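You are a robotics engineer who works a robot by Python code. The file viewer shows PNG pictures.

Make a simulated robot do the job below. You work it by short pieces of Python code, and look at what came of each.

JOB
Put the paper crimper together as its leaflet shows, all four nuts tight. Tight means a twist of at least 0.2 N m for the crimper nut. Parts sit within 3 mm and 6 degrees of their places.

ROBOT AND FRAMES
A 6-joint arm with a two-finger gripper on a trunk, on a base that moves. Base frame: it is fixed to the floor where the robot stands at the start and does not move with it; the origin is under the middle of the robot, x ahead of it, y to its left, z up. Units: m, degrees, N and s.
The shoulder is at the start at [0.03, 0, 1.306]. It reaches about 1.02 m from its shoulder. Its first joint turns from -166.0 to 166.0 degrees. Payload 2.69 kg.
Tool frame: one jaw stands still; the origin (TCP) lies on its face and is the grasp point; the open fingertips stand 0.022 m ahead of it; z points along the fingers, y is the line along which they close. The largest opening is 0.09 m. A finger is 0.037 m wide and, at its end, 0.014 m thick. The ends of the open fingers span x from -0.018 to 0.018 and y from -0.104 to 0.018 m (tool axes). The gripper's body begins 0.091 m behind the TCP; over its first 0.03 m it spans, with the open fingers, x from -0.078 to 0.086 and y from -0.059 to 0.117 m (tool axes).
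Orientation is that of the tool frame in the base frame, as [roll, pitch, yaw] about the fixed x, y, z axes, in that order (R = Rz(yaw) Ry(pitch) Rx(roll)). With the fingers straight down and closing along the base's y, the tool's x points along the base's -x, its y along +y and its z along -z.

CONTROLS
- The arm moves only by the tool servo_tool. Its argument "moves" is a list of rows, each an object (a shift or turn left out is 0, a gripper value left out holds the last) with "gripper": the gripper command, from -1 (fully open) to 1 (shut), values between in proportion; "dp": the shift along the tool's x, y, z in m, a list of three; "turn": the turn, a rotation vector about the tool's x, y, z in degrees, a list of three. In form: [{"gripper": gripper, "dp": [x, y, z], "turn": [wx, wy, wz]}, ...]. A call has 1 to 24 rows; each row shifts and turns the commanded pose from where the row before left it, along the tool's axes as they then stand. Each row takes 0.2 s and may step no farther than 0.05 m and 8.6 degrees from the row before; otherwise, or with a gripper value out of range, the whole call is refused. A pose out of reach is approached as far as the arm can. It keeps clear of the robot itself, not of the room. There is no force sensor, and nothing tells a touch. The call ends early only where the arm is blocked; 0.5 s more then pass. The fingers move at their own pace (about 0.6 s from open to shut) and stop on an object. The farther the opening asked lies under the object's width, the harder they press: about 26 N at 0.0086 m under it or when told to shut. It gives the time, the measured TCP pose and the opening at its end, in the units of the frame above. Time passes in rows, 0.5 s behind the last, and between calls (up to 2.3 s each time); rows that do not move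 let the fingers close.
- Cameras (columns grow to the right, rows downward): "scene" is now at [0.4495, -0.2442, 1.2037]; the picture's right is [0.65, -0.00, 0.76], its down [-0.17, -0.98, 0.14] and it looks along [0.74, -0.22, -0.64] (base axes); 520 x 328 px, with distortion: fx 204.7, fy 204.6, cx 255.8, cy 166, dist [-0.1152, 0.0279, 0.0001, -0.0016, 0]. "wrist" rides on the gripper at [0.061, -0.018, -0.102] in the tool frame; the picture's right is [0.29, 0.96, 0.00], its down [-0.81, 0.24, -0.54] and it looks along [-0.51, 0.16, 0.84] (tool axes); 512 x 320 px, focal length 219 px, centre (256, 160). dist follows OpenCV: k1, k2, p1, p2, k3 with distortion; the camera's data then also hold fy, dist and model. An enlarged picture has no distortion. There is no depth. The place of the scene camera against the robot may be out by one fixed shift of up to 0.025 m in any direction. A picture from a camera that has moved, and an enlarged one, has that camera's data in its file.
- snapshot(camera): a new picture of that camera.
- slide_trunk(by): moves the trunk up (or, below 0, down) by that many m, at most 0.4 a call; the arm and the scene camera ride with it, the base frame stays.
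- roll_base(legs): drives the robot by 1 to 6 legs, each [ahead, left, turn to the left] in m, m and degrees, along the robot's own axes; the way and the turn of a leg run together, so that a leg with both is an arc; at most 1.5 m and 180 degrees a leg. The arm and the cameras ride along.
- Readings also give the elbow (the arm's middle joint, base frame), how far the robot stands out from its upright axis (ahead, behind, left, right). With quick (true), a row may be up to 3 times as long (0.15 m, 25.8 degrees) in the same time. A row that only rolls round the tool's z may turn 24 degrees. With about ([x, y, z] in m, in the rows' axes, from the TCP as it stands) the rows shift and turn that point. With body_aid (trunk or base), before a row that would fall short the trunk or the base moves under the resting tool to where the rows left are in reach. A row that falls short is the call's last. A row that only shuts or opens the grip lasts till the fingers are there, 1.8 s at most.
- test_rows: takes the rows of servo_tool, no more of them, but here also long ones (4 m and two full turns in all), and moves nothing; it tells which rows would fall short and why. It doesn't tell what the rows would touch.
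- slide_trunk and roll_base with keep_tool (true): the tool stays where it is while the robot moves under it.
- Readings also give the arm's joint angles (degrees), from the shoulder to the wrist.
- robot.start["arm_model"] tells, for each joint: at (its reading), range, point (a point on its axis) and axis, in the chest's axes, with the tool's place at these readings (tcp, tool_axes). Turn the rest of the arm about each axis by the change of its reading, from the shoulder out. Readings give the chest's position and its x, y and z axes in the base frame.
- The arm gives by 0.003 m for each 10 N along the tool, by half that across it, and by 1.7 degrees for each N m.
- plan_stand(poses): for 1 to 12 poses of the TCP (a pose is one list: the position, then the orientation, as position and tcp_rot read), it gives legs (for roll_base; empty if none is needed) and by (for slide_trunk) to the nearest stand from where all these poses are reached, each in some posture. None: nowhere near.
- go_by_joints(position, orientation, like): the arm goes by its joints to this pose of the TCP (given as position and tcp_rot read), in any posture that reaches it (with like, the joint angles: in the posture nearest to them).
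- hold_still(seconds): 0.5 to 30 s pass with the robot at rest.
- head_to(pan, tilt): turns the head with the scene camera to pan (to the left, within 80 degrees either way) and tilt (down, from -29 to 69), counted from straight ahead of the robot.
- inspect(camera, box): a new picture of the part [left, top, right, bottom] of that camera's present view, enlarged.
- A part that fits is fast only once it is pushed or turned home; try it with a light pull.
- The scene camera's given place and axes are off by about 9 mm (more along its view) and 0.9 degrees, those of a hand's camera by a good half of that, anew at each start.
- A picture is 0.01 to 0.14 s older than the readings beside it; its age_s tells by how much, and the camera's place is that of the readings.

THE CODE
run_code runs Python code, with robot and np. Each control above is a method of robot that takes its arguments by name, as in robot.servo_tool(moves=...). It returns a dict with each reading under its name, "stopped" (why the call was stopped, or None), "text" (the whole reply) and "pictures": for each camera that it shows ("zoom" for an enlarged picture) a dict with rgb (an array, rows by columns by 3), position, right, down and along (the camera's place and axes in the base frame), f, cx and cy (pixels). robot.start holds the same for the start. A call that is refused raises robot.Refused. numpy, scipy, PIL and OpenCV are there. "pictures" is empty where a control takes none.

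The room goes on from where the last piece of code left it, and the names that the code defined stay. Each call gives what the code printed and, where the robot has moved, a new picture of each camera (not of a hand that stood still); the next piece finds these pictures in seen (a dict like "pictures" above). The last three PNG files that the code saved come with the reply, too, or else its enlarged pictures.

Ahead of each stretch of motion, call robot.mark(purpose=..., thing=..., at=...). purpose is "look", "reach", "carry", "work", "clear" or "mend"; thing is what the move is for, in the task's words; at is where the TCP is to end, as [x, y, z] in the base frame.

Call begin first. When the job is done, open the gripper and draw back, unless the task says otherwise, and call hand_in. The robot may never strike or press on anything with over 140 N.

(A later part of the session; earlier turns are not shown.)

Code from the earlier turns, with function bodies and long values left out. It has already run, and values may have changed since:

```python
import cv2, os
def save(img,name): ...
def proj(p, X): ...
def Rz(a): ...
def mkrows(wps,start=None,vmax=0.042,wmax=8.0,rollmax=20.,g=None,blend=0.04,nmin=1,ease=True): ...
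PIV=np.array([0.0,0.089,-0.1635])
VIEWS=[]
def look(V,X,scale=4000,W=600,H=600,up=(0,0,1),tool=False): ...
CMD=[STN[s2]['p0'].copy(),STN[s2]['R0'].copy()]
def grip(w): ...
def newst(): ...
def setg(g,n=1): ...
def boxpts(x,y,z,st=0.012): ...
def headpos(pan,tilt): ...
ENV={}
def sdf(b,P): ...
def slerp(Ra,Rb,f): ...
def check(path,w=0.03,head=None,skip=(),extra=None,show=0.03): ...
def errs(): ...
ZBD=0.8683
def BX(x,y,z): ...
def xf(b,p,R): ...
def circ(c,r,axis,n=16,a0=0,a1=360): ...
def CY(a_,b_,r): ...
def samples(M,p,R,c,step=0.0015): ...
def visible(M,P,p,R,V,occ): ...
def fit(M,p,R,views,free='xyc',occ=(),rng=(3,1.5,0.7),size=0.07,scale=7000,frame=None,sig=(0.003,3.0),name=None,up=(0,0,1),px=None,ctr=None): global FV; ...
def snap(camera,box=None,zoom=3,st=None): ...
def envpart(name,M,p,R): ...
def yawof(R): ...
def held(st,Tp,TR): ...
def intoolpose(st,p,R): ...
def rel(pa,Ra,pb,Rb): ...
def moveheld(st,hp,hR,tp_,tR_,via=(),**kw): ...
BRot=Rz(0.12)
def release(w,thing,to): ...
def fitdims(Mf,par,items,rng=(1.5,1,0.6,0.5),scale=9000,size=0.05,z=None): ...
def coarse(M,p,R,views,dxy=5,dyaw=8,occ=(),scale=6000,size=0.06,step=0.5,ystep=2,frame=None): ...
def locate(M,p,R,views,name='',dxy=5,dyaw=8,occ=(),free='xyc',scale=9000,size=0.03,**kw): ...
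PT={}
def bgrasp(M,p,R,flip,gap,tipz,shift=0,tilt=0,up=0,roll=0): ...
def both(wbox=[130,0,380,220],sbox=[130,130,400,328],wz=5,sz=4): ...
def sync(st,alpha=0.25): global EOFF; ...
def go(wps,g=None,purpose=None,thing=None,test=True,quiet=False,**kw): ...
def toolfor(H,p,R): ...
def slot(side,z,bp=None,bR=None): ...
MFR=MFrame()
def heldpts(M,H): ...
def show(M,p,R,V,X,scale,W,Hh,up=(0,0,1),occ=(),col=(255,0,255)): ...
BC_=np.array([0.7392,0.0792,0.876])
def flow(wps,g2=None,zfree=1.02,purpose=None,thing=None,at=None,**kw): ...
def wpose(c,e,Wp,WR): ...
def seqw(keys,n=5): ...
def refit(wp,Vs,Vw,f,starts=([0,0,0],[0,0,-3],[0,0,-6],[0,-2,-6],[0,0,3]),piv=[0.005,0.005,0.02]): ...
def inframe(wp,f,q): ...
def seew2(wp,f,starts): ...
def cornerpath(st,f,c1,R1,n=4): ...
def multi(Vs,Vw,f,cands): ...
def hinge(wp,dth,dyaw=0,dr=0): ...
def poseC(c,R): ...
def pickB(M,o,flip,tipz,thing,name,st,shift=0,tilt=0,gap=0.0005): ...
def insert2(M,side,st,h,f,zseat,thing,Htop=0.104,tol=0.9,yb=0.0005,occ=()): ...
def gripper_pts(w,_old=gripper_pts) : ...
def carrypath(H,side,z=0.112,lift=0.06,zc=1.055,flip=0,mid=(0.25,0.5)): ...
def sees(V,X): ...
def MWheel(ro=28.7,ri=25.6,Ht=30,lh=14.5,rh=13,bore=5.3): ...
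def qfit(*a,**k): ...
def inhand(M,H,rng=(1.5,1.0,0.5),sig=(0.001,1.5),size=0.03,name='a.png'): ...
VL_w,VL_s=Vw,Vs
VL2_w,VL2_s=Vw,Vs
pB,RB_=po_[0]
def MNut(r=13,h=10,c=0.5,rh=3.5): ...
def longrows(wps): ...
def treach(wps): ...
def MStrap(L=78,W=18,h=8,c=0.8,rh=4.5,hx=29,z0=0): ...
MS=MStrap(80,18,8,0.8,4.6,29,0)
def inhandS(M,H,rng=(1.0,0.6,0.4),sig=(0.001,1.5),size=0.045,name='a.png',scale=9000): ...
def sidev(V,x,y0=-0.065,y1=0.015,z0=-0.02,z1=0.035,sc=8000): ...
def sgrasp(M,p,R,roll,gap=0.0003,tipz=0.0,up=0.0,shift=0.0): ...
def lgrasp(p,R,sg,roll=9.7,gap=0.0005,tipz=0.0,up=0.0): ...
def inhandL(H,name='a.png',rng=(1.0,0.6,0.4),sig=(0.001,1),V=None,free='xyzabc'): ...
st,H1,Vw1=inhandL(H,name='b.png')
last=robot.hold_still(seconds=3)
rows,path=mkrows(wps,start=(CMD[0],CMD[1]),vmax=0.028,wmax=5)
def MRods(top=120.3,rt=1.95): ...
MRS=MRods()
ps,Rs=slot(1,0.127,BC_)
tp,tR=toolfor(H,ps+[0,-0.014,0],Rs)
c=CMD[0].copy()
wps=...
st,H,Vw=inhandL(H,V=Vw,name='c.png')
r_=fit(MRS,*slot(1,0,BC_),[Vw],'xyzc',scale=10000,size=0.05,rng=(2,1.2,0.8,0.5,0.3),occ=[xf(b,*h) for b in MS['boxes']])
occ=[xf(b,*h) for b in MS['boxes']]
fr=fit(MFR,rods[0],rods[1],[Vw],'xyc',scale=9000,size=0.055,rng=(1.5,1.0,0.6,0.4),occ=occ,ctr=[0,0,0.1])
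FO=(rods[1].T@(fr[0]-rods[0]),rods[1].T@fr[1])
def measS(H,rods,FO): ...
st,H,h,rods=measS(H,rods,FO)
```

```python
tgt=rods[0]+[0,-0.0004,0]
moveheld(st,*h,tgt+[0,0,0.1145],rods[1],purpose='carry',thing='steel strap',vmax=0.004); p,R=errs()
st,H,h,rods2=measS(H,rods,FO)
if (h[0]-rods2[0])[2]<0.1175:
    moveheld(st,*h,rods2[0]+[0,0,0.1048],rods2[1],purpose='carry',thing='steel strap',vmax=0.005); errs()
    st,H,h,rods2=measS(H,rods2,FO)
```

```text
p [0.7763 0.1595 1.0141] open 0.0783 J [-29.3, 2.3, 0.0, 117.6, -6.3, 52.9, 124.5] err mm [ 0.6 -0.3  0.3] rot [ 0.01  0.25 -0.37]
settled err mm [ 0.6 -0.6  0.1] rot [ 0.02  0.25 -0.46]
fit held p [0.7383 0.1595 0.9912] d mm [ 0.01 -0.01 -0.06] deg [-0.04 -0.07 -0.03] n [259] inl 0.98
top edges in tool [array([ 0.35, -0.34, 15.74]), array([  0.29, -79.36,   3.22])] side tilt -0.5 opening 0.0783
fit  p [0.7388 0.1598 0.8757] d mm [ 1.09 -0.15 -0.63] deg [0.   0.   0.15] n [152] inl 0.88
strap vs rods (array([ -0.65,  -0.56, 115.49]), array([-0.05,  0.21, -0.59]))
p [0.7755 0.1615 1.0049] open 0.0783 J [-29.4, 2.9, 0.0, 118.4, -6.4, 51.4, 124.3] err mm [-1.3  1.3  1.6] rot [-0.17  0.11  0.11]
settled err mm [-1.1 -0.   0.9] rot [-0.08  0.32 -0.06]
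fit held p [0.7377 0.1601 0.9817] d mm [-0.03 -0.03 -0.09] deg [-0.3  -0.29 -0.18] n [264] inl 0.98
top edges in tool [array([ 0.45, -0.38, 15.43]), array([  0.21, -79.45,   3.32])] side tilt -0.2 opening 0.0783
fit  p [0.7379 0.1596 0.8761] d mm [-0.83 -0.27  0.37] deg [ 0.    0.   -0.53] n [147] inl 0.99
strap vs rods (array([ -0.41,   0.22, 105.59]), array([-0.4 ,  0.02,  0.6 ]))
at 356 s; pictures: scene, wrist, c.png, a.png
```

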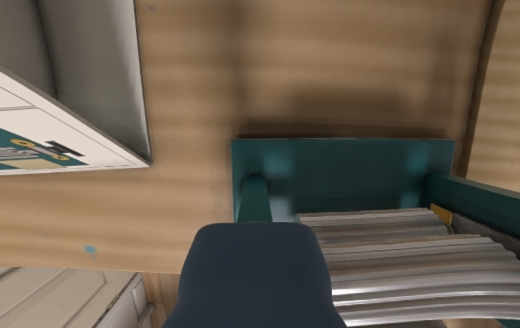

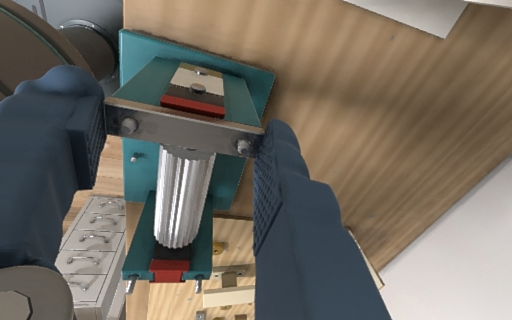

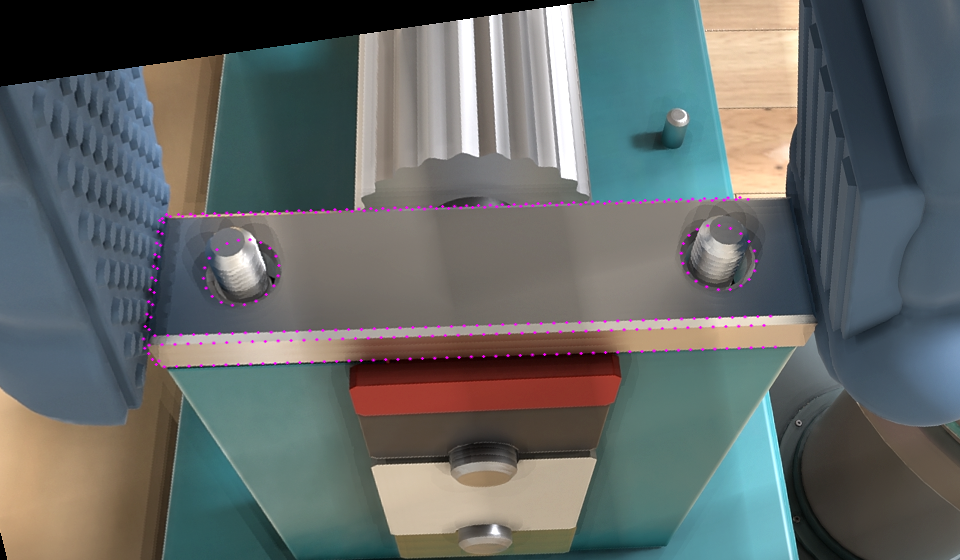

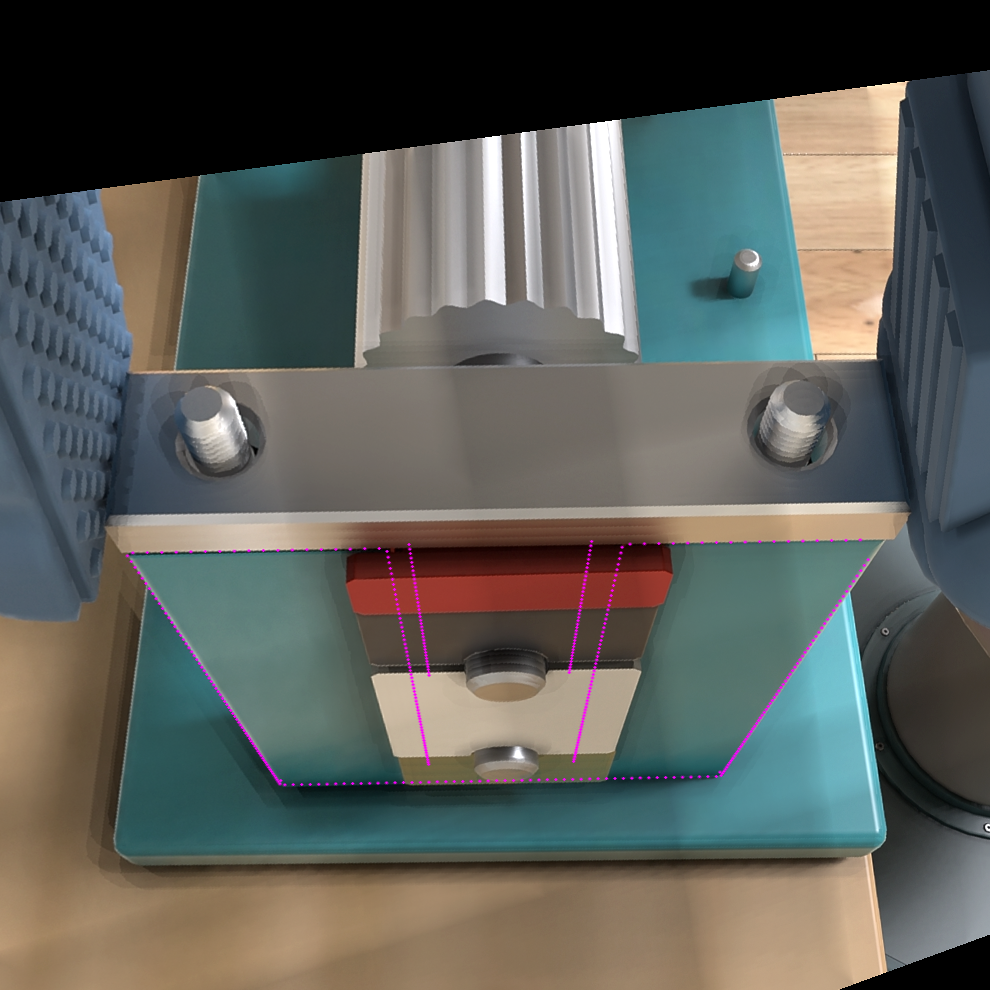

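```python
VSL=VIEWS[-1]
envpart('sL',MS,*slot(1,0.105,BC_)); envpart('strapB',MS,pB,RB_)
for i in range(4):
    c_,h_,R_=ENV['rod%d'%i]; 
print(ENV['rod0'])
sync(st); c=CMD[0].copy()
pg,Rg=lgrasp(pB,RB_,-1,roll=9.2,gap=0.003); pre=pg+[0,0,0.017]
wps=[(c+[0.0025,0,0.004],CMD[1]),(c+[0.0025,0,0.045],CMD[1]),(np.array([0.79,-0.04,1.05]),slerp(CMD[1],Rg,0.45)),(np.r_[pre[:2]+[-0.004,0.02],0.985],Rg),(pre,Rg)]
rows,path=mkrows(wps,start=(CMD[0],CMD[1]),blend=0.03); print(len(rows)); check(path[1:],0.09,show=0.02)
release(0.09,'steel strap',c+[0.0025,0,0.045])
flow(wps,purpose='reach',thing='second steel strap',at=pg,blend=0.03); errs()
st=newst(); Vw=snap('wrist',[0,20,300,240],zoom=5,st=st)
o5=locate(MS,pB,RB_,[Vw],'strapB',dxy=3,dyaw=2,scale=8000,size=0.055); o5=fit(MS,*o5[:2],[Vw],'xyzc',scale=8000,size=0.055,rng=(0.6,0.4)); save(o5[2],'a.png'); print(intoolpose(st,*o5[:2]))
```

```text
(array([ 0.71  , -0.0008,  0.9337]), array([0.003, 0.003, 0.06 ]), array([[ 1.    , -0.0021,  0.    ],
       [ 0.0021,  1.    ,  0.    ],
       [ 0.    ,  0.    ,  1.    ]]))
17
J range [-26.  -4.  94.  -5.  56. -50.] [ 42.  30. 119.  10.  68. 116.]
[(('mov', 'board'), 9, 15), (('mov', 'strapB:1'), 10, 15), (('mov', 'strapB:0'), 10, 15), (('fix', 'strapB:0'), 10, 15), (('fix', 'strapB:1'), 11, 15), (('fix', 'board'), 17, 15), (('mov', 'bench'), 19, 15)]
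p [0.7765 0.1611 1.0044] open 0.0900 J [-29.5, 2.8, 0.0, 118.8, -6.8, 50.8, 124.7] err mm [0.7 1.  0.2] rot [ 0.11 -0.52  0.08]
p [ 0.8258 -0.3647  0.9054] open 0.0900 J [41.1, 29.9, 0.0, 96.3, 7.5, 61.0, -50.3] err mm [ 2.2  1.8 -1.6] rot [0.39 0.15 0.39]
settled err mm [ 2.1  1.6 -1.8] rot [0.32 0.24 0.21]
fit strapB (coarse [-1.  0.], yaw -83.6) p [ 0.8271 -0.4073  0.8683] d mm [ 0.02 -0.01  0.  ] deg [0.   0.   0.15] n [274] inl 0.93
fit  p [ 0.827  -0.4073  0.8686] d mm [-0.14 -0.03  0.33] deg [0.   0.   0.01] n [273] inl 0.97
(array([ 0.0034, -0.0478,  0.0291]), array([[ 0.0008, -1.    ,  0.0035],
       [-0.9862, -0.0002,  0.1658],
       [-0.1658, -0.0036, -0.9861]]))
at 361 s; pictures: scene, wrist, a.png
```

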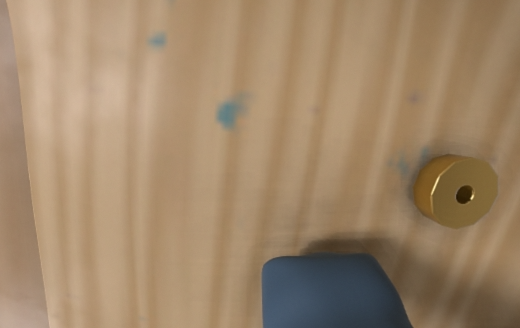

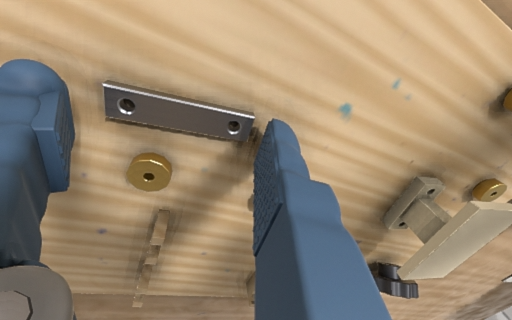

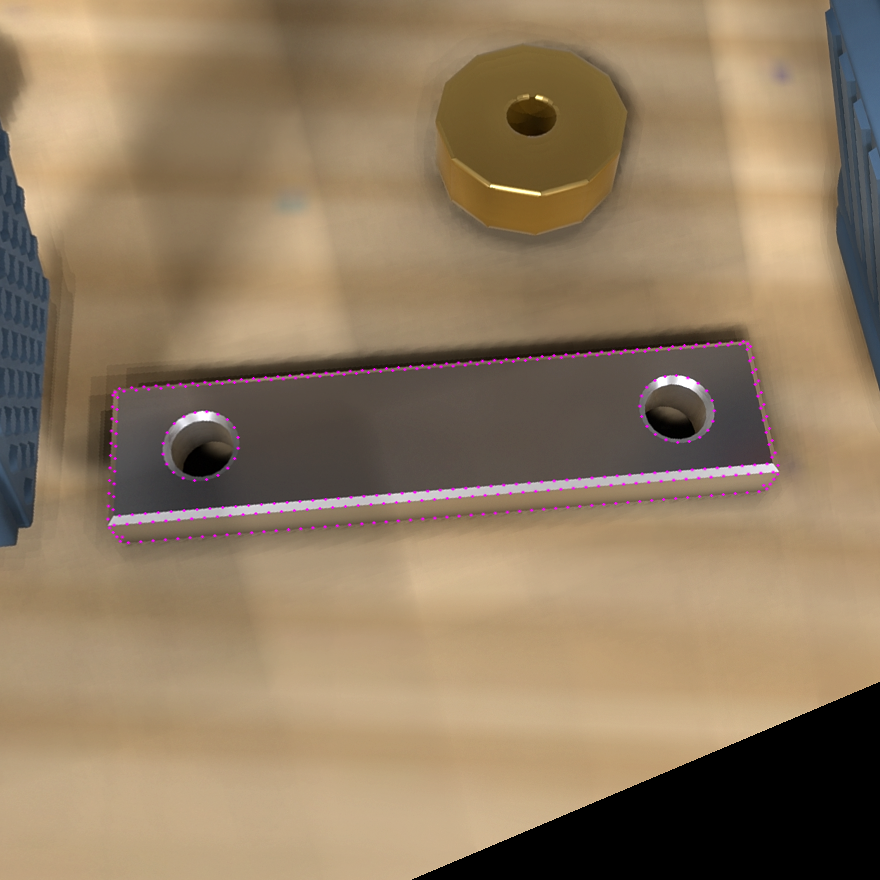

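```python
VnD=Vw; VnC=snap('scene',[390,130,520,260],zoom=6,st=st)
sync(st)
pg,Rg=lgrasp(o5[0]*[1,1,0]+[0,0,0.8685],o5[1],-1,roll=8.7,gap=0.0007,tipz=-0.0003); pm,_=lgrasp(o5[0],o5[1],-1,roll=8.7,gap=0.0022,up=0.008)
go([(pm,Rg),(pg,Rg)],purpose='reach',thing='second steel strap',vmax=0.01,blend=0.003); errs()
st=newst(); Vw=snap('wrist',[0,20,300,190],zoom=5,st=st)
o6=locate(MS,*o5[:2],[Vw],'strapB',dxy=2,dyaw=1,scale=8000,size=0.06,free='xyzc'); H=intoolpose(st,*o6[:2]); print(H[0], 'near top edge',H[0]+H[1]@[-0.04,0,0.0072],'near bottom',H[0]+H[1]@[-0.04,0,0],'far top',H[0]+H[1]@[0.04,0,0.0072])
if (H[0]+H[1]@[-0.04,0,0])[2]<0.0235:
    setg(grip(0.074)); errs(); st,H,Vw=inhandL(H)
```

```text
p [ 0.8223 -0.3687  0.8907] open 0.0900 J [41.6, 30.5, 0.0, 97.8, 7.4, 58.1, -51.0] err mm [-0.2  0.   0.8] rot [ 0.13 -0.29  0.24]
settled err mm [-0.8 -0.1  0.8] rot [ 0.16 -0.29  0.15]
fit strapB (coarse [0.  0.5], yaw -84.4) p [ 0.827  -0.4068  0.8686] d mm [ 0.05 -0.01 -0.07] deg [0.   0.   0.86] n [255] inl 0.87
[-0.0007 -0.0414  0.016 ] near top edge [-0.0009 -0.0007  0.0151] near bottom [-0.0009 -0.0018  0.0222] far top [-0.0005 -0.0798  0.0028]
p [ 0.8229 -0.3697  0.8925] open 0.0786 J [41.5, 30.4, 0.0, 97.7, 7.0, 57.9, -50.6] err mm [ 0.4 -1.1  2.6] rot [-0.39 -0.15  0.04]
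settled err mm [-0.4 -1.5  1.8] rot [-0.32 -0.35 -0.05]
fit held p [ 0.8268 -0.4081  0.8699] d mm [-0.21 -0.09  0.12] deg [-0.18 -0.1  -0.06] n [251] inl 0.94
top edges in tool [array([  0.  , -79.41,   3.03]), array([-0.34, -0.32, 15.06])] side tilt -0.2 opening 0.0786
at 363 s; pictures: scene, wrist, a.png
```

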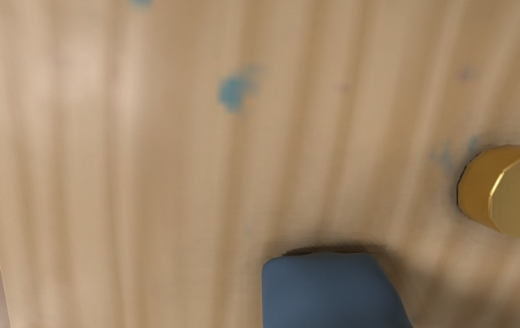

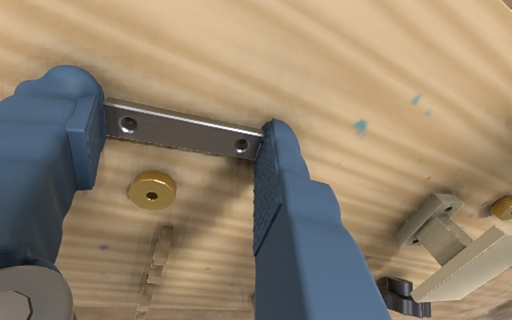

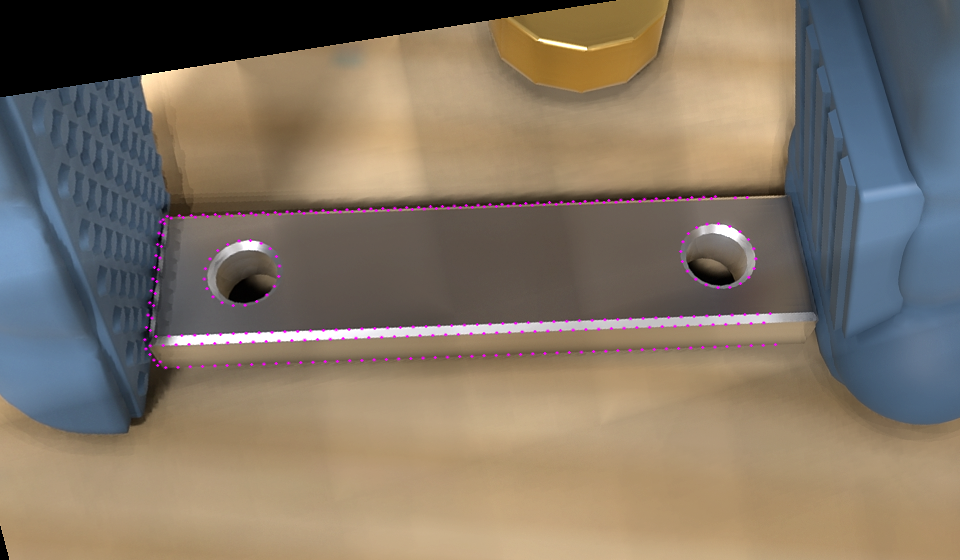

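```python
envpart('strapB',None,0,0)
go([(CMD[0]+[0,0,0.012],CMD[1])],purpose='carry',thing='second steel strap',vmax=0.006)
st,H,Vw=inhandL(H,name='b.png')
assert last['opening']>0.077 and held(st,*H)[0][2]>0.875
sync(st)
ps,Rs=slot(-1,0.127,BC_); Rs=Rs@Rz(180); tp,tR=toolfor(H,ps+[0,-0.014,0],Rs); c=CMD[0].copy()
wps=[(c+[-0.003,0.004,0.07],CMD[1]),(np.r_[c[:2]*0.65+tp[:2]*0.35,1.03],slerp(CMD[1],tR,0.55)),(tp+[0.002,-0.06,0.015],tR),(tp,tR)]
rows,path=mkrows(wps,start=(CMD[0],CMD[1]),vmax=0.028,wmax=7); print(len(rows),tp); check(path[1:],0.078,extra=heldpts(MS,H),show=0.025)
go(wps,purpose='carry',thing='second steel strap',vmax=0.028,wmax=7); errs()
st=newst(); Vw=snap('wrist',[0,0,300,190],zoom=5,st=st)
st,H,Vw=inhandL(H,V=Vw,name='c.png')
h=held(st,*H)
r_=fit(MRS,*slot(-1,0,BC_),[Vw],'xyzc',scale=10000,size=0.05,rng=(2,1.2,0.8,0.5,0.3),occ=[xf(b,*h) for b in MS['boxes']]); save(r_[2],'a.png'); print(rel(*h,r_[0],r_[1]@Rz(180)))
```

```text
p [ 0.8219 -0.3687  0.9021] open 0.0786 J [41.5, 29.6, 0.0, 97.2, 7.0, 59.4, -50.5] err mm [-0.6 -0.   0.2] rot [-0.08 -0.21  0.14]
fit held p [ 0.8263 -0.4073  0.8803] d mm [ 0.05  0.02 -0.07] deg [-0.07  0.02 -0.03] n [267] inl 0.99
top edges in tool [array([  0.03, -79.41,   3.  ]), array([-0.27, -0.3 , 14.94])] side tilt -0.2 opening 0.0786
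20 [ 0.7774 -0.0144  1.025 ]
J range [ -3.  -6.  94.  -1.  53. -50.] [ 41.  27. 124.  10.  67.  95.]
[(('mov', 'rod0'), 8, 18), (('held', 'rod0'), 10, 18), (('held', 'rod1'), 10, 18), (('fix', 'rod1'), 14, 18), (('mov', 'fR:4'), 15, 18), (('mov', 'fR:3'), 16, 18), (('held', 'rR:1'), 22, 18), (('held', 'rR:5'), 22, 18), (('held', 'rR:0'), 23, 18), (('held', 'rR:4'), 23, 18), (('held', 'fR:2'), 23, 18), (('held', 'fR:4'), 23, 18), (('fix', 'fR:2'), 23, 18), (('held', 'fR:1'), 24, 18), (('held', 'fR:3'), 24, 18), (('fix', 'fR:1'), 24, 18)]
p [ 0.7776 -0.0136  1.0263] open 0.0786 J [-3.1, -5.9, 0.0, 124.5, -0.6, 52.2, 94.5] err mm [0.2 0.8 1.3] rot [ 0.41 -0.42  0.27]
settled err mm [ 0.2 -0.2  0.7] rot [ 0.42 -0.31  0.22]
fit held p [ 0.7396 -0.0153  1.0028] d mm [-0.3   0.03  0.59] deg [-0.08  0.15 -0.06] n [259] inl 0.95
top edges in tool [array([ -0.35, -79.65,   3.65]), array([-0.53, -0.53, 15.47])] side tilt -0.4 opening 0.0786
fit  p [0.7389 0.0001 0.8759] d mm [-0.5   0.88 -0.09] deg [ 0.    0.   -0.05] n [42] inl 1.00
(array([ -0.67,  15.41, 126.92]), array([-0.56,  0.4 ,  0.35]))
at 369 s; pictures: scene, wrist, b.png, c.png, a.png
```

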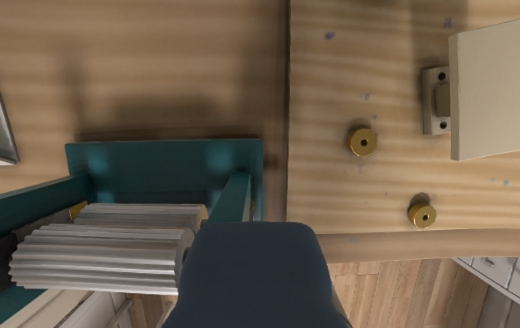

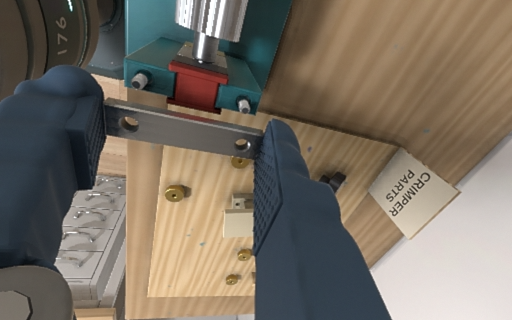

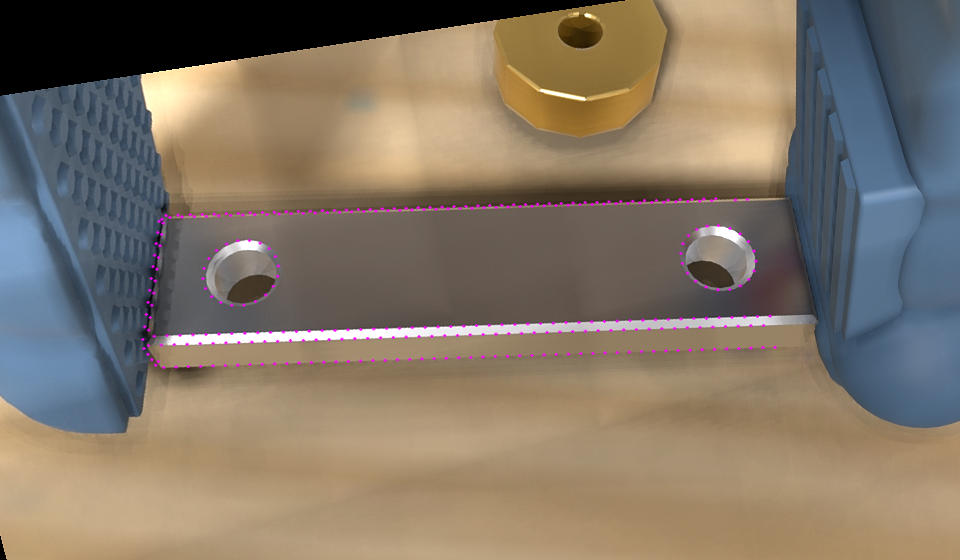

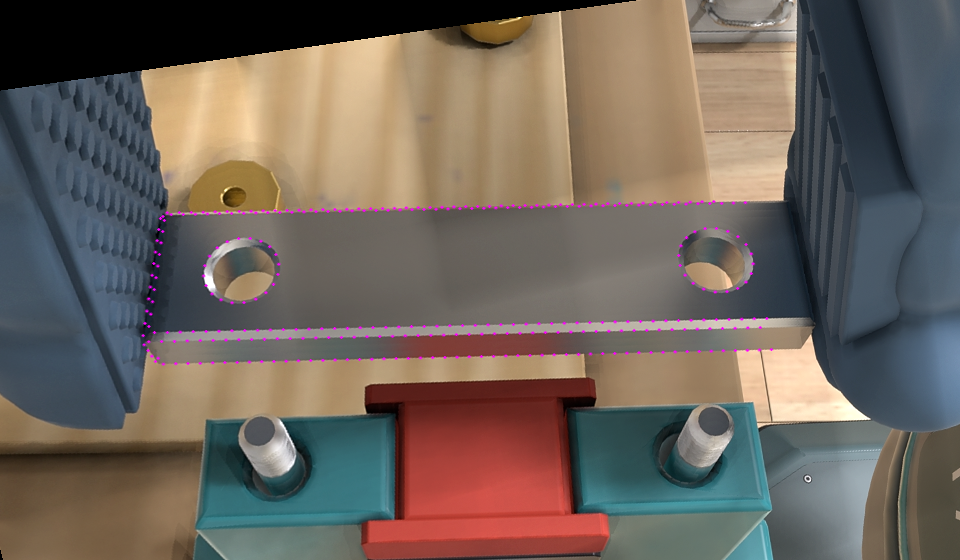

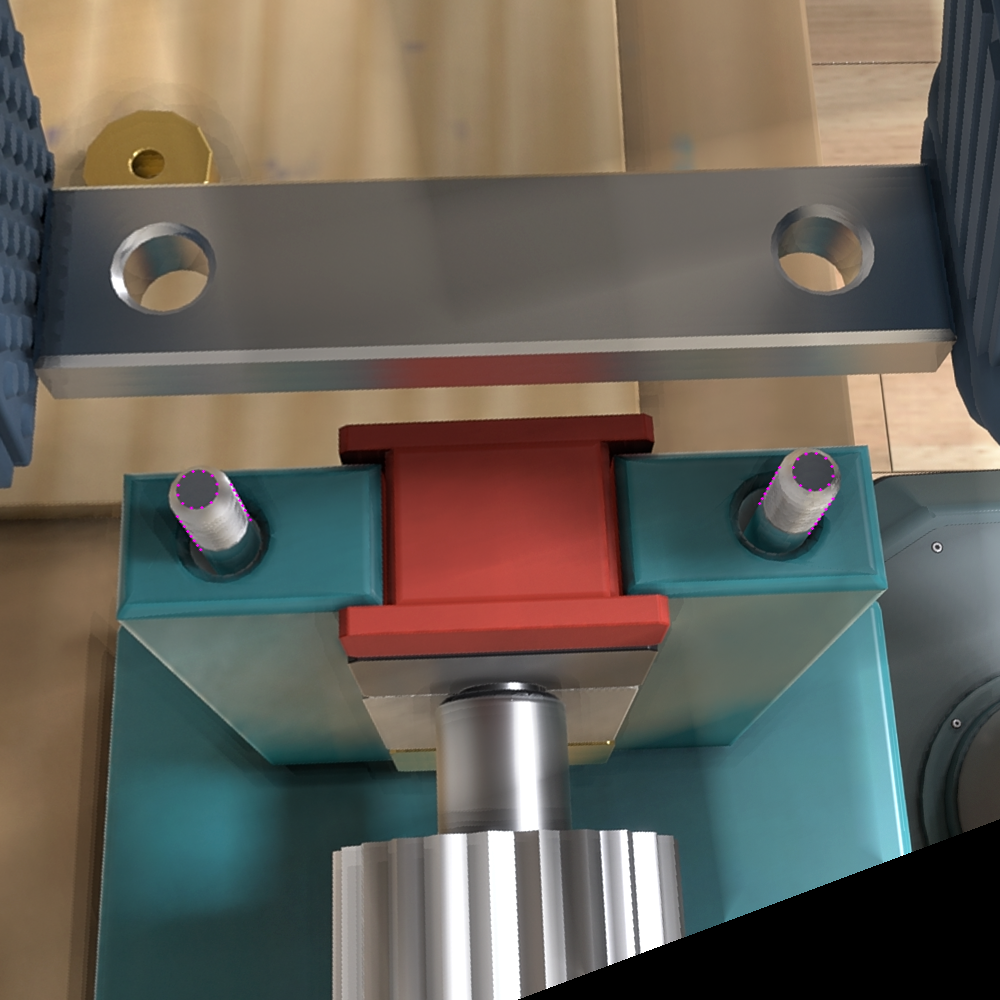

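```python
H=(H[0],H[1]@Rz(180)); h=held(st,*H)
Vs_nAB=snap('scene',[330,20,520,250],zoom=6,st=st)
occ=[xf(b,*h) for b in MS['boxes']]
rods=r_[:2]
fr=fit(MFR,rods[0],rods[1],[Vw],'xyc',scale=9000,size=0.055,rng=(1.5,1.0,0.6,0.4),occ=occ,ctr=[0,0,0.1]); FO=(rods[1].T@(fr[0]-rods[0]),rods[1].T@fr[1]); print('frame vs rods',FO[0],yawof(FO[1]))
moveheld(st,*h,rods[0]+[0,0,0.1228],rods[1],via=[(rods[0]+[0,-0.003,0.1255],rods[1])],purpose='carry',thing='second steel strap',vmax=0.006,blend=0.003); errs()
st,H,h,rods2=measS(H,rods,FO)
d=h[0]-rods2[0]; d0=h[0]-rods[0]; print(d,d0)
if np.abs((d+d0)[:2]/2).max()<0.0014:
    tgt=(rods[0]+rods2[0])/2
    moveheld(st,*h,tgt+[0,0,0.1145],rods2[1],purpose='carry',thing='second steel strap',vmax=0.004); p,R=errs()
    st,H,h,rods2=measS(H,rods2,FO)
    if (h[0]-rods2[0])[2]<0.1175:
        moveheld(st,*h,rods2[0]+[0,0,0.1046],rods2[1],purpose='carry',thing='second steel strap',vmax=0.005); errs()
        st,H,h,rods2=measS(H,rods2,FO)
```

```text
fit  p [ 0.7393 -0.0005  0.8759] d mm [ 0.41 -0.58  0.  ] deg [0.   0.   0.58] n [171] inl 0.74
frame vs rods [ 0.0004 -0.0006  0.    ] 0.5758321158111908
p [0.7774 0.0021 1.0213] open 0.0786 J [-6.1, -5.1, 0.0, 124.4, -2.0, 52.4, 98.7] err mm [0.3 1.3 0. ] rot [-0.05  0.1  -0.2 ]
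settled err mm [-0.1  0.2 -0.1] rot [-0.13  0.09 -0.15]
fit held p [0.7388 0.0005 0.9988] d mm [ 0.21  0.35 -0.21] deg [-0.1   0.5   0.03] n [266] inl 0.97
top edges in tool [array([-0.36, -0.43, 15.19]), array([ -0.23, -79.57,   3.5 ])] side tilt -0.8 opening 0.0786
fit  p [0.7397 0.0002 0.8764] d mm [0.43 0.66 0.47] deg [0.   0.   0.08] n [168] inl 0.94
strap vs rods (array([ -0.46,  -0.21, 122.46]), array([ 0.37, -0.01, -0.18]))
[-0.0005 -0.0002  0.1225] [-0.      0.0004  0.1229]
p [0.7768 0.0009 1.0124] open 0.0786 J [-6.5, -4.6, 0.0, 125.2, -2.7, 51.0, 99.6] err mm [-0.5 -0.2 -0.5] rot [-0.15 -0.   -0.24]
settled err mm [-0.2 -0.8 -0.2] rot [-0.03 -0.   -0.32]
fit held p [ 0.739  -0.      0.9906] d mm [ 0.1   0.05 -0.12] deg [0.27 0.16 0.16] n [265] inl 0.97
top edges in tool [array([-0.38, -0.37, 15.26]), array([ -0.06, -79.45,   3.2 ])] side tilt -1.0 opening 0.0786
fit  p [ 0.7395 -0.0002  0.8759] d mm [-0.21 -0.37 -0.51] deg [ 0.    0.   -0.11] n [146] inl 0.97
strap vs rods (array([ -0.13,  -0.42, 114.69]), array([ 0.15,  0.27, -0.36]))
p [0.7769 0.0014 1.0039] open 0.0786 J [-6.5, -3.9, 0.0, 126.1, -2.7, 49.5, 99.1] err mm [-0.2  0.3  1.1] rot [0.03 0.37 0.22]
settled err mm [0.2 0.2 1.2] rot [0.14 0.32 0.22]
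fit held p [0.739  0.0002 0.9814] d mm [-0.26  0.02  0.41] deg [ 0.37 -0.26  0.13] n [255] inl 0.97
top edges in tool [array([-0.73, -0.59, 15.93]), array([ -0.17, -79.59,   3.36])] side tilt -0.8 opening 0.0786
fit  p [ 0.7395 -0.0004  0.8759] d mm [ 0.01 -0.16  0.07] deg [ 0.   0.  -0.2] n [149] inl 0.99
strap vs rods (array([ -0.12,  -0.04, 105.5 ]), array([-0.1 ,  0.69,  0.24]))
at 372 s; pictures: scene, wrist, c.png, a.png
```

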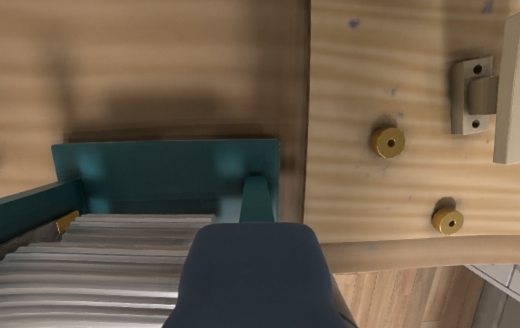

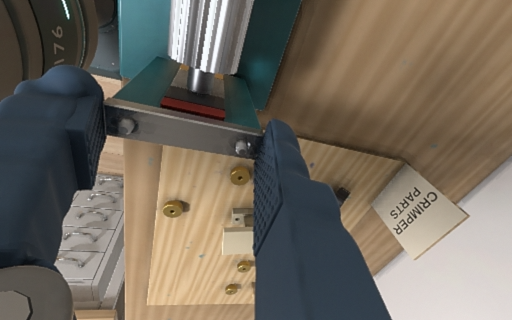

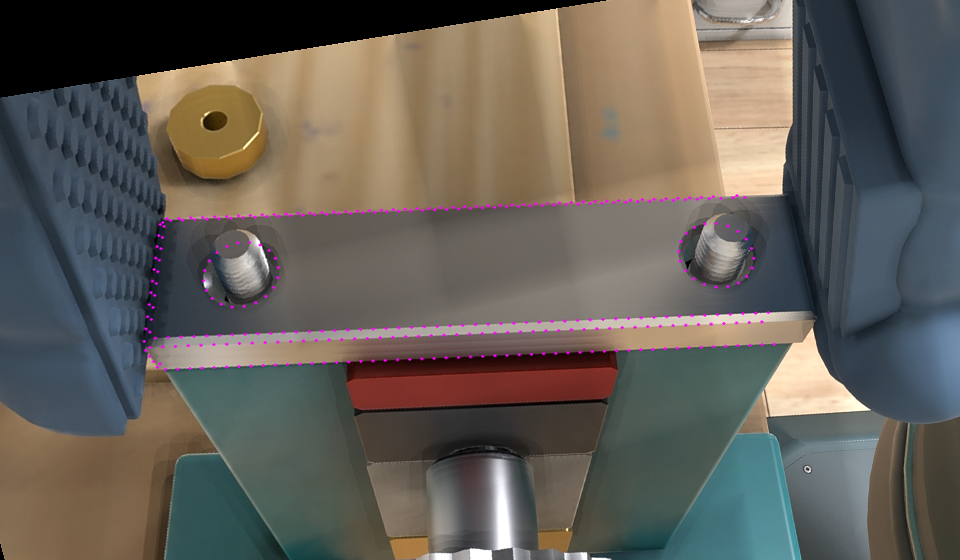

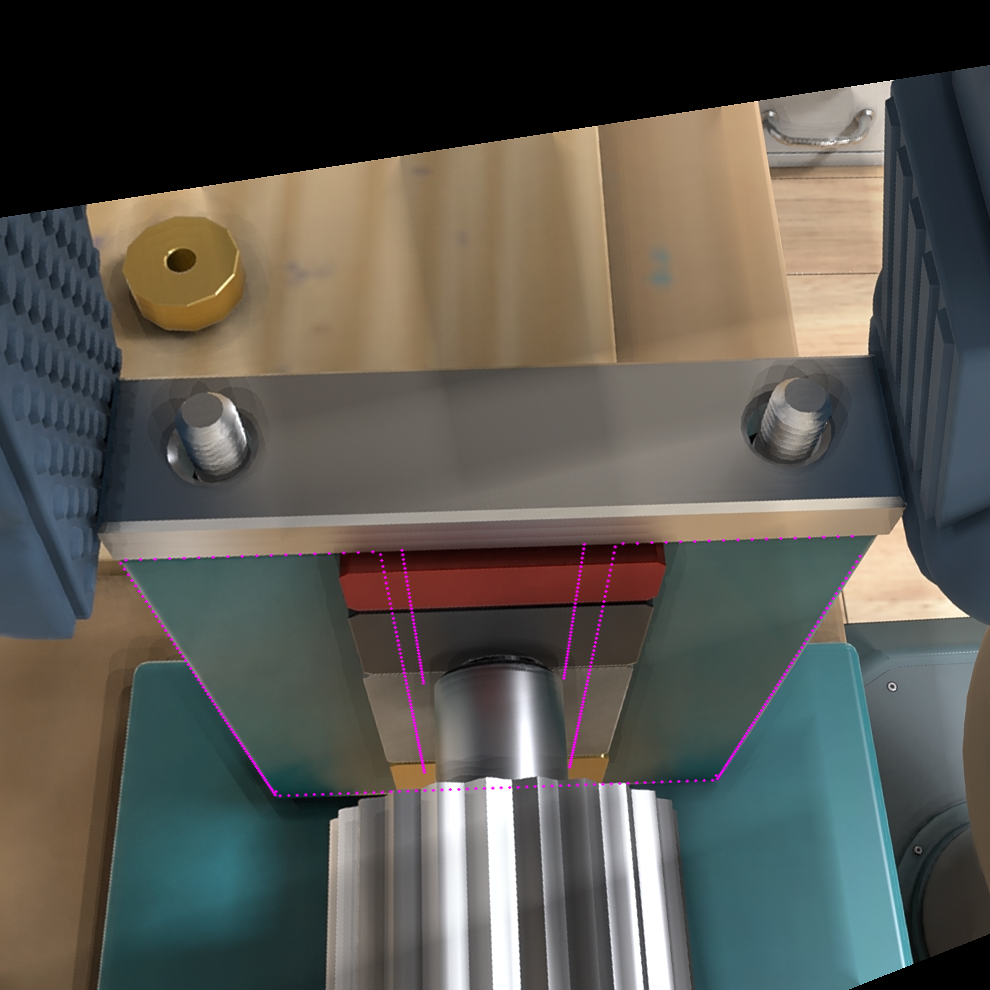

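```python
VSR=VIEWS[-1]
envpart('sR',MS,*slot(-1,0.105,BC_))
M0=MNut(13.2,10,0.3,3.5)
items=[]
for nm,p,Vv in [('D',[0.875,-0.418],[VnD]),('C',[0.8735,-0.328],[VnC]),('A',[0.7318,-0.1869],[Vs_nAB]),('B',[0.808,-0.1116],[Vs_nAB])]:
    o=locate(M0,np.r_[p,ZBD],Rz(0),Vv,'nut'+nm,dxy=5,dyaw=14,scale=10000,size=0.022); PT['nut'+nm]=o; items.append((o[0],o[1],Vv))
parN,po_=fitdims(MNut,[13.2,10,0.3,3.5],items,rng=(0.8,0.5,0.4,0.3),scale=14000,size=0.025)
MN=MNut(*parN)
save(np.hstack([show(MN,p,R,it[2][0],p+[0,0,0.005],14000,480,480) for (p,R),it in zip(po_,items)]),'a.png')
print(ENV['board'])
```

```text
fit nutD (coarse [-1.  -0.5], yaw -10.0) p [ 0.8738 -0.4186  0.8683] d mm [-0.21 -0.07  0.  ] deg [ 0.    0.   -0.87] n [135] inl 0.75
fit nutC (coarse [3.5 0. ], yaw 0.0) p [ 0.877  -0.3281  0.8683] d mm [ 0.02 -0.11  0.  ] deg [ 0.    0.   -0.13] n [124] inl 0.73
fit nutA (coarse [-1.5 -2. ], yaw 4.0) p [ 0.7302 -0.1891  0.8683] d mm [-0.1  -0.21  0.  ] deg [0.   0.   0.96] n [101] inl 0.82
fit nutB (coarse [-1.5 -1. ], yaw -4.0) p [ 0.8067 -0.1128  0.8683] d mm [ 0.15 -0.18  0.  ] deg [0.   0.   0.58] n [125] inl 0.91
dims [13.25  9.51  0.16  3.48] poses [[874.2, -418.6, -10.7], [877.4, -328.3, -0.0], [730.0, -189.6, 5.2], [806.6, -113.0, -3.7]]
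(array([ 0.8805, -0.273 ,  0.8635]), array([0.1695, 0.23  , 0.0048]), array([[1., 0., 0.],
       [0., 1., 0.],
       [0., 0., 1.]]))
at 372 s; pictures: a.png
```

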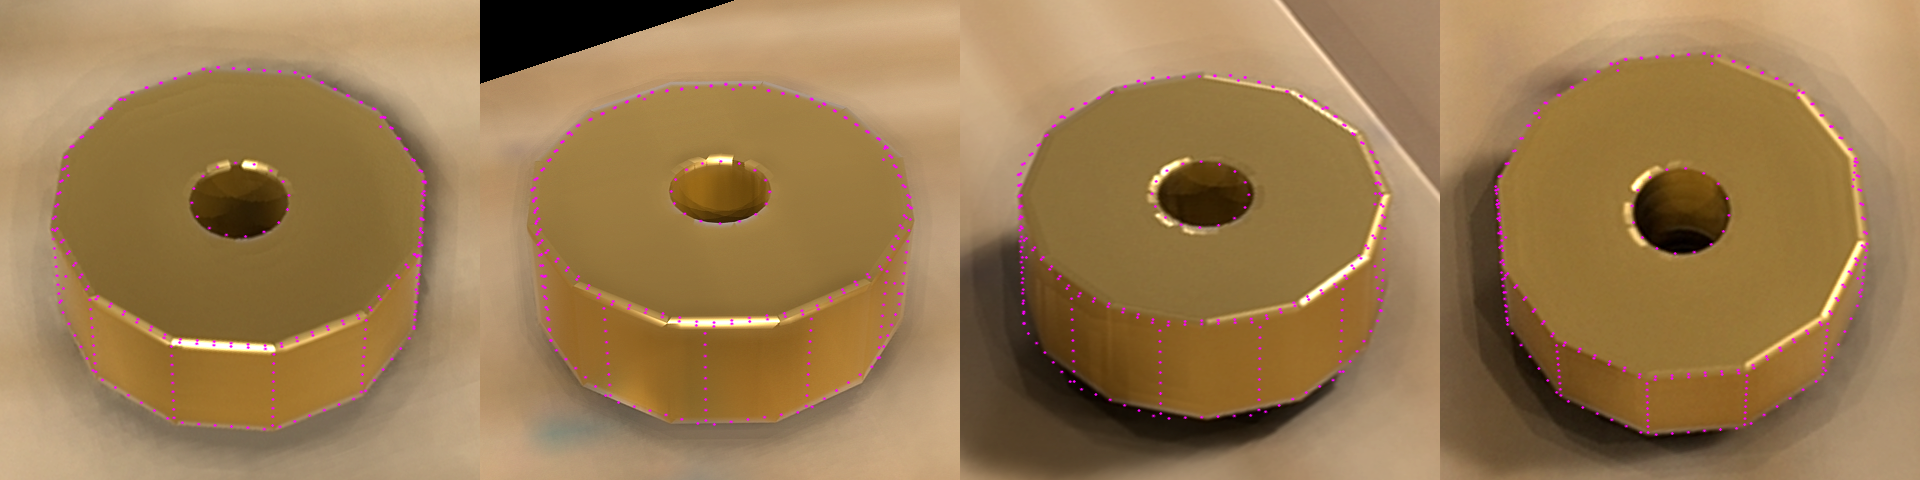

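```python
import io,contextlib
def escore(M,p,R,V,v_,gx,gy,occ=()):
    P,D=samples(M,p,R,v_['position'],0.0008); ok=visible(M,P,p,R,V,occ); P,D=P[ok],D[ok]
    if not len(P): return 0
    Pw=p+P@R.T; uv=proj(v_,Pw)[0]; tg=proj(v_,Pw+D@R.T*1e-3)[0]-uv; ln=np.linalg.norm(tg,axis=1); tg/=ln[:,None]; nr=tg[:,::-1]*[1,-1]
    u=uv[None].astype(np.float32); a_=cv2.remap(gx,u[...,0],u[...,1],cv2.INTER_LINEAR)[0]; b_=cv2.remap(gy,u[...,0],u[...,1],cv2.INTER_LINEAR)[0]
    m=np.linalg.norm(a_*nr[:,0,None]+b_*nr[:,1,None],axis=1); w=np.minimum(ln/ln.max(),1); return float((np.tanh(m/0.12)*w).sum()/w.sum())
def nutfit(p,views,R=np.eye(3),free='xyc',yaws=(0,7.5,15,22.5),occ=(),M=None,rng=(1.2,0.7,0.4),pre=True,sig=(0.002,5),scale=12000,quiet=False):
    M=M or MN; p=np.array(p,float); N=int(0.05*scale); G=[]
    for V in views:
        v_=look(V,p+R@M['ctr'],scale,N,N); im=cv2.GaussianBlur(np.log(v_['rgb'].astype(np.float32)+12),(0,0),1.5)
        G.append((V,v_,cv2.Sobel(im,-1,1,0)/4,cv2.Sobel(im,-1,0,1)/4))
    if pre: p,_=coarse(M,p,R,views,dxy=4,dyaw=10,ystep=10,occ=occ,size=0.03)
    best=[]
    for y in yaws:
        with contextlib.redirect_stdout(io.StringIO()):
            o=fit(M,p,R@Rz(y),views,free,occ,rng=rng,scale=scale,size=0.022,sig=sig)
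        best.append((sum(escore(M,o[0],o[1],*g,occ=occ) for g in G)/len(G),o))
    s,o=max(best,key=lambda b:b[0])
    if not quiet: print('nut',np.round(o[0],4),'yaw %.1f'%(yawof(o[1])%30),'tilt',np.round(np.degrees(o[1][:2,2]),1),'scores',[(round(b[0],2),round(yawof(b[1][1])%30)) for b in best])
    return o
MN=MNut(13.4,10,0.35,3.6); items=[]
for nm,Vv in [('D',[VnD]),('C',[VnC]),('A',[Vs_nAB]),('B',[Vs_nAB])]:
    o=nutfit(PT['nut'+nm][0],Vv); PT['nut'+nm]=o; items.append((o[0],o[1],Vv))
parN,po_=fitdims(MNut,[13.4,10,0.35,3.6],items,rng=(0.5,0.4,0.3),scale=14000,size=0.025)
M_=MNut(*parN)
save(np.hstack([show(M_,p,R,it[2][0],p+[0,0,0.005],14000,480,480) for (p,R),it in zip(po_,items)]),'a.png')
```

```text
nut [ 0.8738 -0.4185  0.8683] yaw 20.0 tilt [0. 0.] scores [(0.56, 29), (0.55, 11), (0.62, 20), (0.62, 20)]
nut [ 0.8771 -0.3282  0.8683] yaw 20.4 tilt [0. 0.] scores [(0.58, 30), (0.57, 6), (0.65, 18), (0.66, 20)]
nut [ 0.7299 -0.1891  0.8683] yaw 17.5 tilt [0. 0.] scores [(0.58, 2), (0.6, 11), (0.62, 17), (0.6, 21)]
nut [ 0.8067 -0.1127  0.8683] yaw 23.7 tilt [0. 0.] scores [(0.65, 30), (0.61, 6), (0.61, 18), (0.66, 24)]
dims [13.3   9.62  0.22  3.52] poses [[874.0, -418.6, 19.5], [877.5, -328.3, 19.6], [729.8, -189.4, 17.3], [806.7, -112.9, 24.4]]
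at 372 s; pictures: a.png
```

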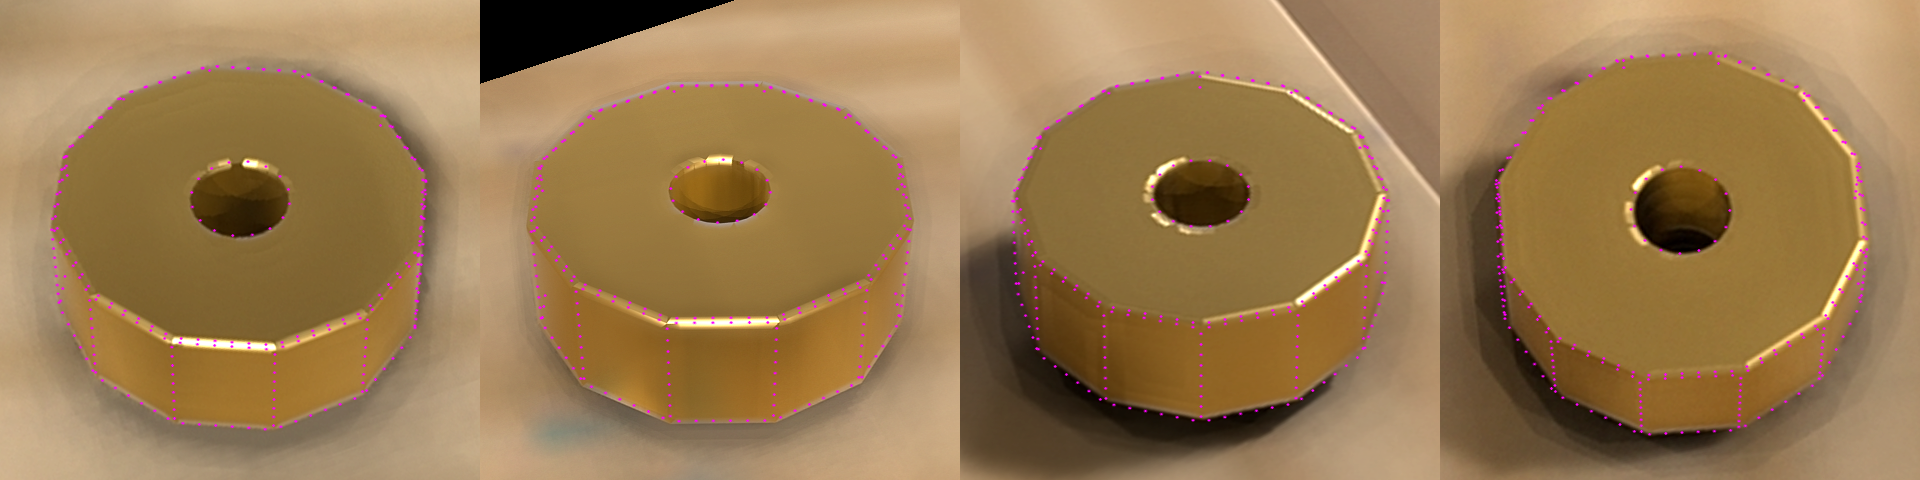

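```python
MN=MNut(13.4,10,0.4,3.5); print(MN['W'])
for nm,(p,R) in zip('DCAB',po_): PT['nut'+nm]=(p,R); envpart('nut'+nm,MN,p,R)
for i in range(4):
    c_,h_,R_=ENV['rod%d'%i]; ENV['rod%d'%i]=(np.r_[c_[:2],0.936],np.r_[h_[:2],0.0603],R_)
def minclear(p,R,w,skip=(),q=None):
    G=gripper_pts(w); hp,Rh=headpos(*last['head pan, tilt']); G['head']=PIV+boxpts((-.046,.046),(-.058,.025),(-0.02,.08),.015)@Rh.T
    best=(9,None)
    for n,g in G.items():
        pts=p+g@R.T
        for e,b in ENV.items():
            if e.split(':')[0] in skip: continue
            d=sdf(b,pts).min()
            if d<best[0]: best=(d,n,e)
    return best
for nm in 'BACD':
    p,R=PT['nut'+nm][:2]; out=[]
    for k in range(-6,7):
        yw=yawof(R)%30+30*k; pg,Rg=bgrasp(MN,p,Rz(yw),0,0.002,0)
        b=minclear(pg,Rg,0.034,skip=('board','bench','nut'+nm)); out.append((round(yw),round(b[0]*1000),b[1],b[2]))
    print(nm,out)
RODS={k:BC_+BRot@[a,b,0] for k,(a,b) in dict(RF=(-0.029,-0.08),RR=(0.029,-0.08),LF=(-0.029,0.08),LR=(0.029,0.08)).items()}
for k,c in RODS.items():
    out=[]
    for yw in range(-180,180,30):
        pg,Rg=bgrasp(MN,np.r_[c[:2],0.9893],Rz(yw),0,0.002,0.001); b=minclear(pg,Rg,0.034,skip=('sL','sR','rL','rR','fL','fR','rod0','rod1','rod2','rod3','kL','kR')); out.append((yw,round(b[0]*1000),b[1],b[2]))
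    print(k,min(out,key=lambda o:o[1]))
```

```text
0.025886812144547033
B [(-156, 13, 'fix', 'table:0'), (-126, 15, 'fix', 'table:0'), (-96, 13, 'body', 'sR:1'), (-66, 20, 'body', 'sR:1'), (-36, 0, 'body', 'sR:0'), (-6, -5, 'head', 'fR:1'), (24, -7, 'head', 'fR:1'), (54, -5, 'head', 'rR:5'), (84, 14, 'body', 'rR:1'), (114, 27, 'body', 'sR:1'), (144, 16, 'fix', 'table:0'), (174, 13, 'fix', 'table:0'), (204, 13, 'fix', 'table:0')]
A [(-163, 49, 'fix', 'table:0'), (-133, 36, 'fix', 'table:0'), (-103, 31, 'fix', 'table:0'), (-73, 33, 'fix', 'table:0'), (-43, 33, 'fix', 'table:0'), (-13, 29, 'head', 'sR:1'), (17, 28, 'head', 'sR:1'), (47, 33, 'mov', 'table:0'), (77, 24, 'mov', 'table:0'), (107, 24, 'mov', 'table:0'), (137, 28, 'mov', 'table:0'), (167, 43, 'mov', 'table:0'), (197, 49, 'fix', 'table:0')]
C [(-160, 26, 'mov', 'cradlerollA0'), (-130, 36, 'fix', 'cradlerollA0'), (-100, 25, 'fix', 'cradlerollA0'), (-70, 18, 'fix', 'cradlerollA0'), (-40, 22, 'fix', 'cradlerollA0'), (-10, 18, 'fix', 'cradlerollA0'), (20, 27, 'fix', 'cradlerollA0'), (50, 35, 'mov', 'cradlerollA1'), (80, 25, 'mov', 'cradlerollA0'), (110, 11, 'mov', 'cradlerollA0'), (140, 11, 'mov', 'cradlerollA0'), (170, 12, 'mov', 'cradlerollA0'), (200, 26, 'mov', 'cradlerollA0')]
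D [(-160, 27, 'fix', 'cradlerollA1'), (-130, 16, 'fix', 'cradlerollA1'), (-100, 7, 'fix', 'cradlerollA1'), (-70, 11, 'fix', 'cradlerollA1'), (-40, 7, 'fix', 'cradlerollA1'), (-10, 15, 'fix', 'cradlerollA1'), (20, 26, 'fix', 'cradlerollA1'), (50, 17, 'mov', 'cradlerollA1'), (80, 3, 'mov', 'cradlerollA1'), (110, 1, 'mov', 'cradlerollA1'), (140, 2, 'mov', 'cradlerollA1'), (170, 14, 'mov', 'cradlerollA1'), (200, 27, 'fix', 'cradlerollA1')]
RF (120, 21, 'mov', 'RB:c1')
RR (-120, 21, 'mov', 'RB:b2')
LF (30, 21, 'mov', 'RB:c1')
LR (-60, 21, 'mov', 'RB:b2')
at 372 s; pictures: none, as the robot has not moved
```

```python
sync(st); c=CMD[0].copy()
def ngrasp(p,yw,gap=0.0005,tipz=0.0,up=0.0):
    return bgrasp(MN,np.array(p,float),Rz(yw),0,gap,tipz,up=up)
pN,RN=PT['nutA'][:2]; ywN=yawof(RN)%30+30
pg,Rg=ngrasp(pN,ywN,0.003); pre=pg+[0,0,0.022]
wps=[(c+[0.0025,0,0.004],CMD[1]),(c+[0.0025,0,0.04],CMD[1]),(np.array([0.75,-0.13,1.03]),slerp(CMD[1],Rg,0.6)),(np.r_[pre[:2]+[0.0,0.0],0.96],Rg),(pre,Rg)]
rows,path=mkrows(wps,start=(CMD[0],CMD[1]),blend=0.03); print(len(rows)); check(path[1:],0.06,show=0.03)
release(0.09,'second steel strap',c+[0.0025,0,0.04])
flow(wps,g2=grip(0.034),zfree=1.03,purpose='reach',thing='brass nut',at=pg,blend=0.03); errs()
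st,Vw,Vs=both([150,40,340,220],[150,150,420,328],sz=5)
o=nutfit(pN,[Vw,Vs],free='xyzc',R=RN,yaws=(0,10,20)); save(o[2],'a.png')
```

```text
21
J range [ -5.  -6. 122.  -2.  42. -70.] [ 24.   4. 133.   4.  59.  93.]
[(('mov', 'rod0'), 7, 0), (('fix', 'nutA:4'), 13, 19), (('fix', 'nutA:3'), 13, 19), (('fix', 'nutA:5'), 13, 19), (('fix', 'nutA:0'), 14, 19), (('fix', 'nutA:2'), 14, 19), (('mov', 'sR:0'), 15, 0), (('mov', 'sR:1'), 15, 0), (('fix', 'nutA:1'), 18, 19), (('mov', 'board'), 21, 19), (('fix', 'rod1'), 21, 0), (('fix', 'board'), 22, 19), (('mov', 'table:0'), 23, 18), (('mov', 'fR:4'), 24, 0), (('mov', 'rR:1'), 24, 0), (('mov', 'rR:3'), 25, 0), (('mov', 'fR:3'), 25, 0), (('mov', 'rR:0'), 25, 0), (('mov', 'rR:2'), 25, 0), (('fix', 'sR:0'), 26, 0), (('mov', 'rR:5'), 26, 0), (('fix', 'sR:1'), 26, 0), (('mov', 'rR:4'), 27, 0)]
p [0.7776 0.0018 1.0017] open 0.0897 J [-6.5, -4.0, 0.0, 126.4, -2.8, 48.9, 99.2] err mm [ 0.3  0.6 -2.3] rot [-0.21 -0.35 -0.09]
p [ 0.7178 -0.1784  0.913 ] open 0.0334 J [24.1, 3.9, 0.0, 133.8, 0.0, 42.2, -69.8] err mm [ 0.3 -0.2  0.7] rot [-0.07 -0.07 -0.03]
settled err mm [-0.5 -0.4 -0.4] rot [-0.01  0.01 -0.1 ]
nut [ 0.7332 -0.1855  0.8685] yaw 17.2 tilt [0. 0.] scores [(0.56, 17), (0.5, 26), (0.53, 8)]
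at 377 s; pictures: scene, wrist, a.png
```

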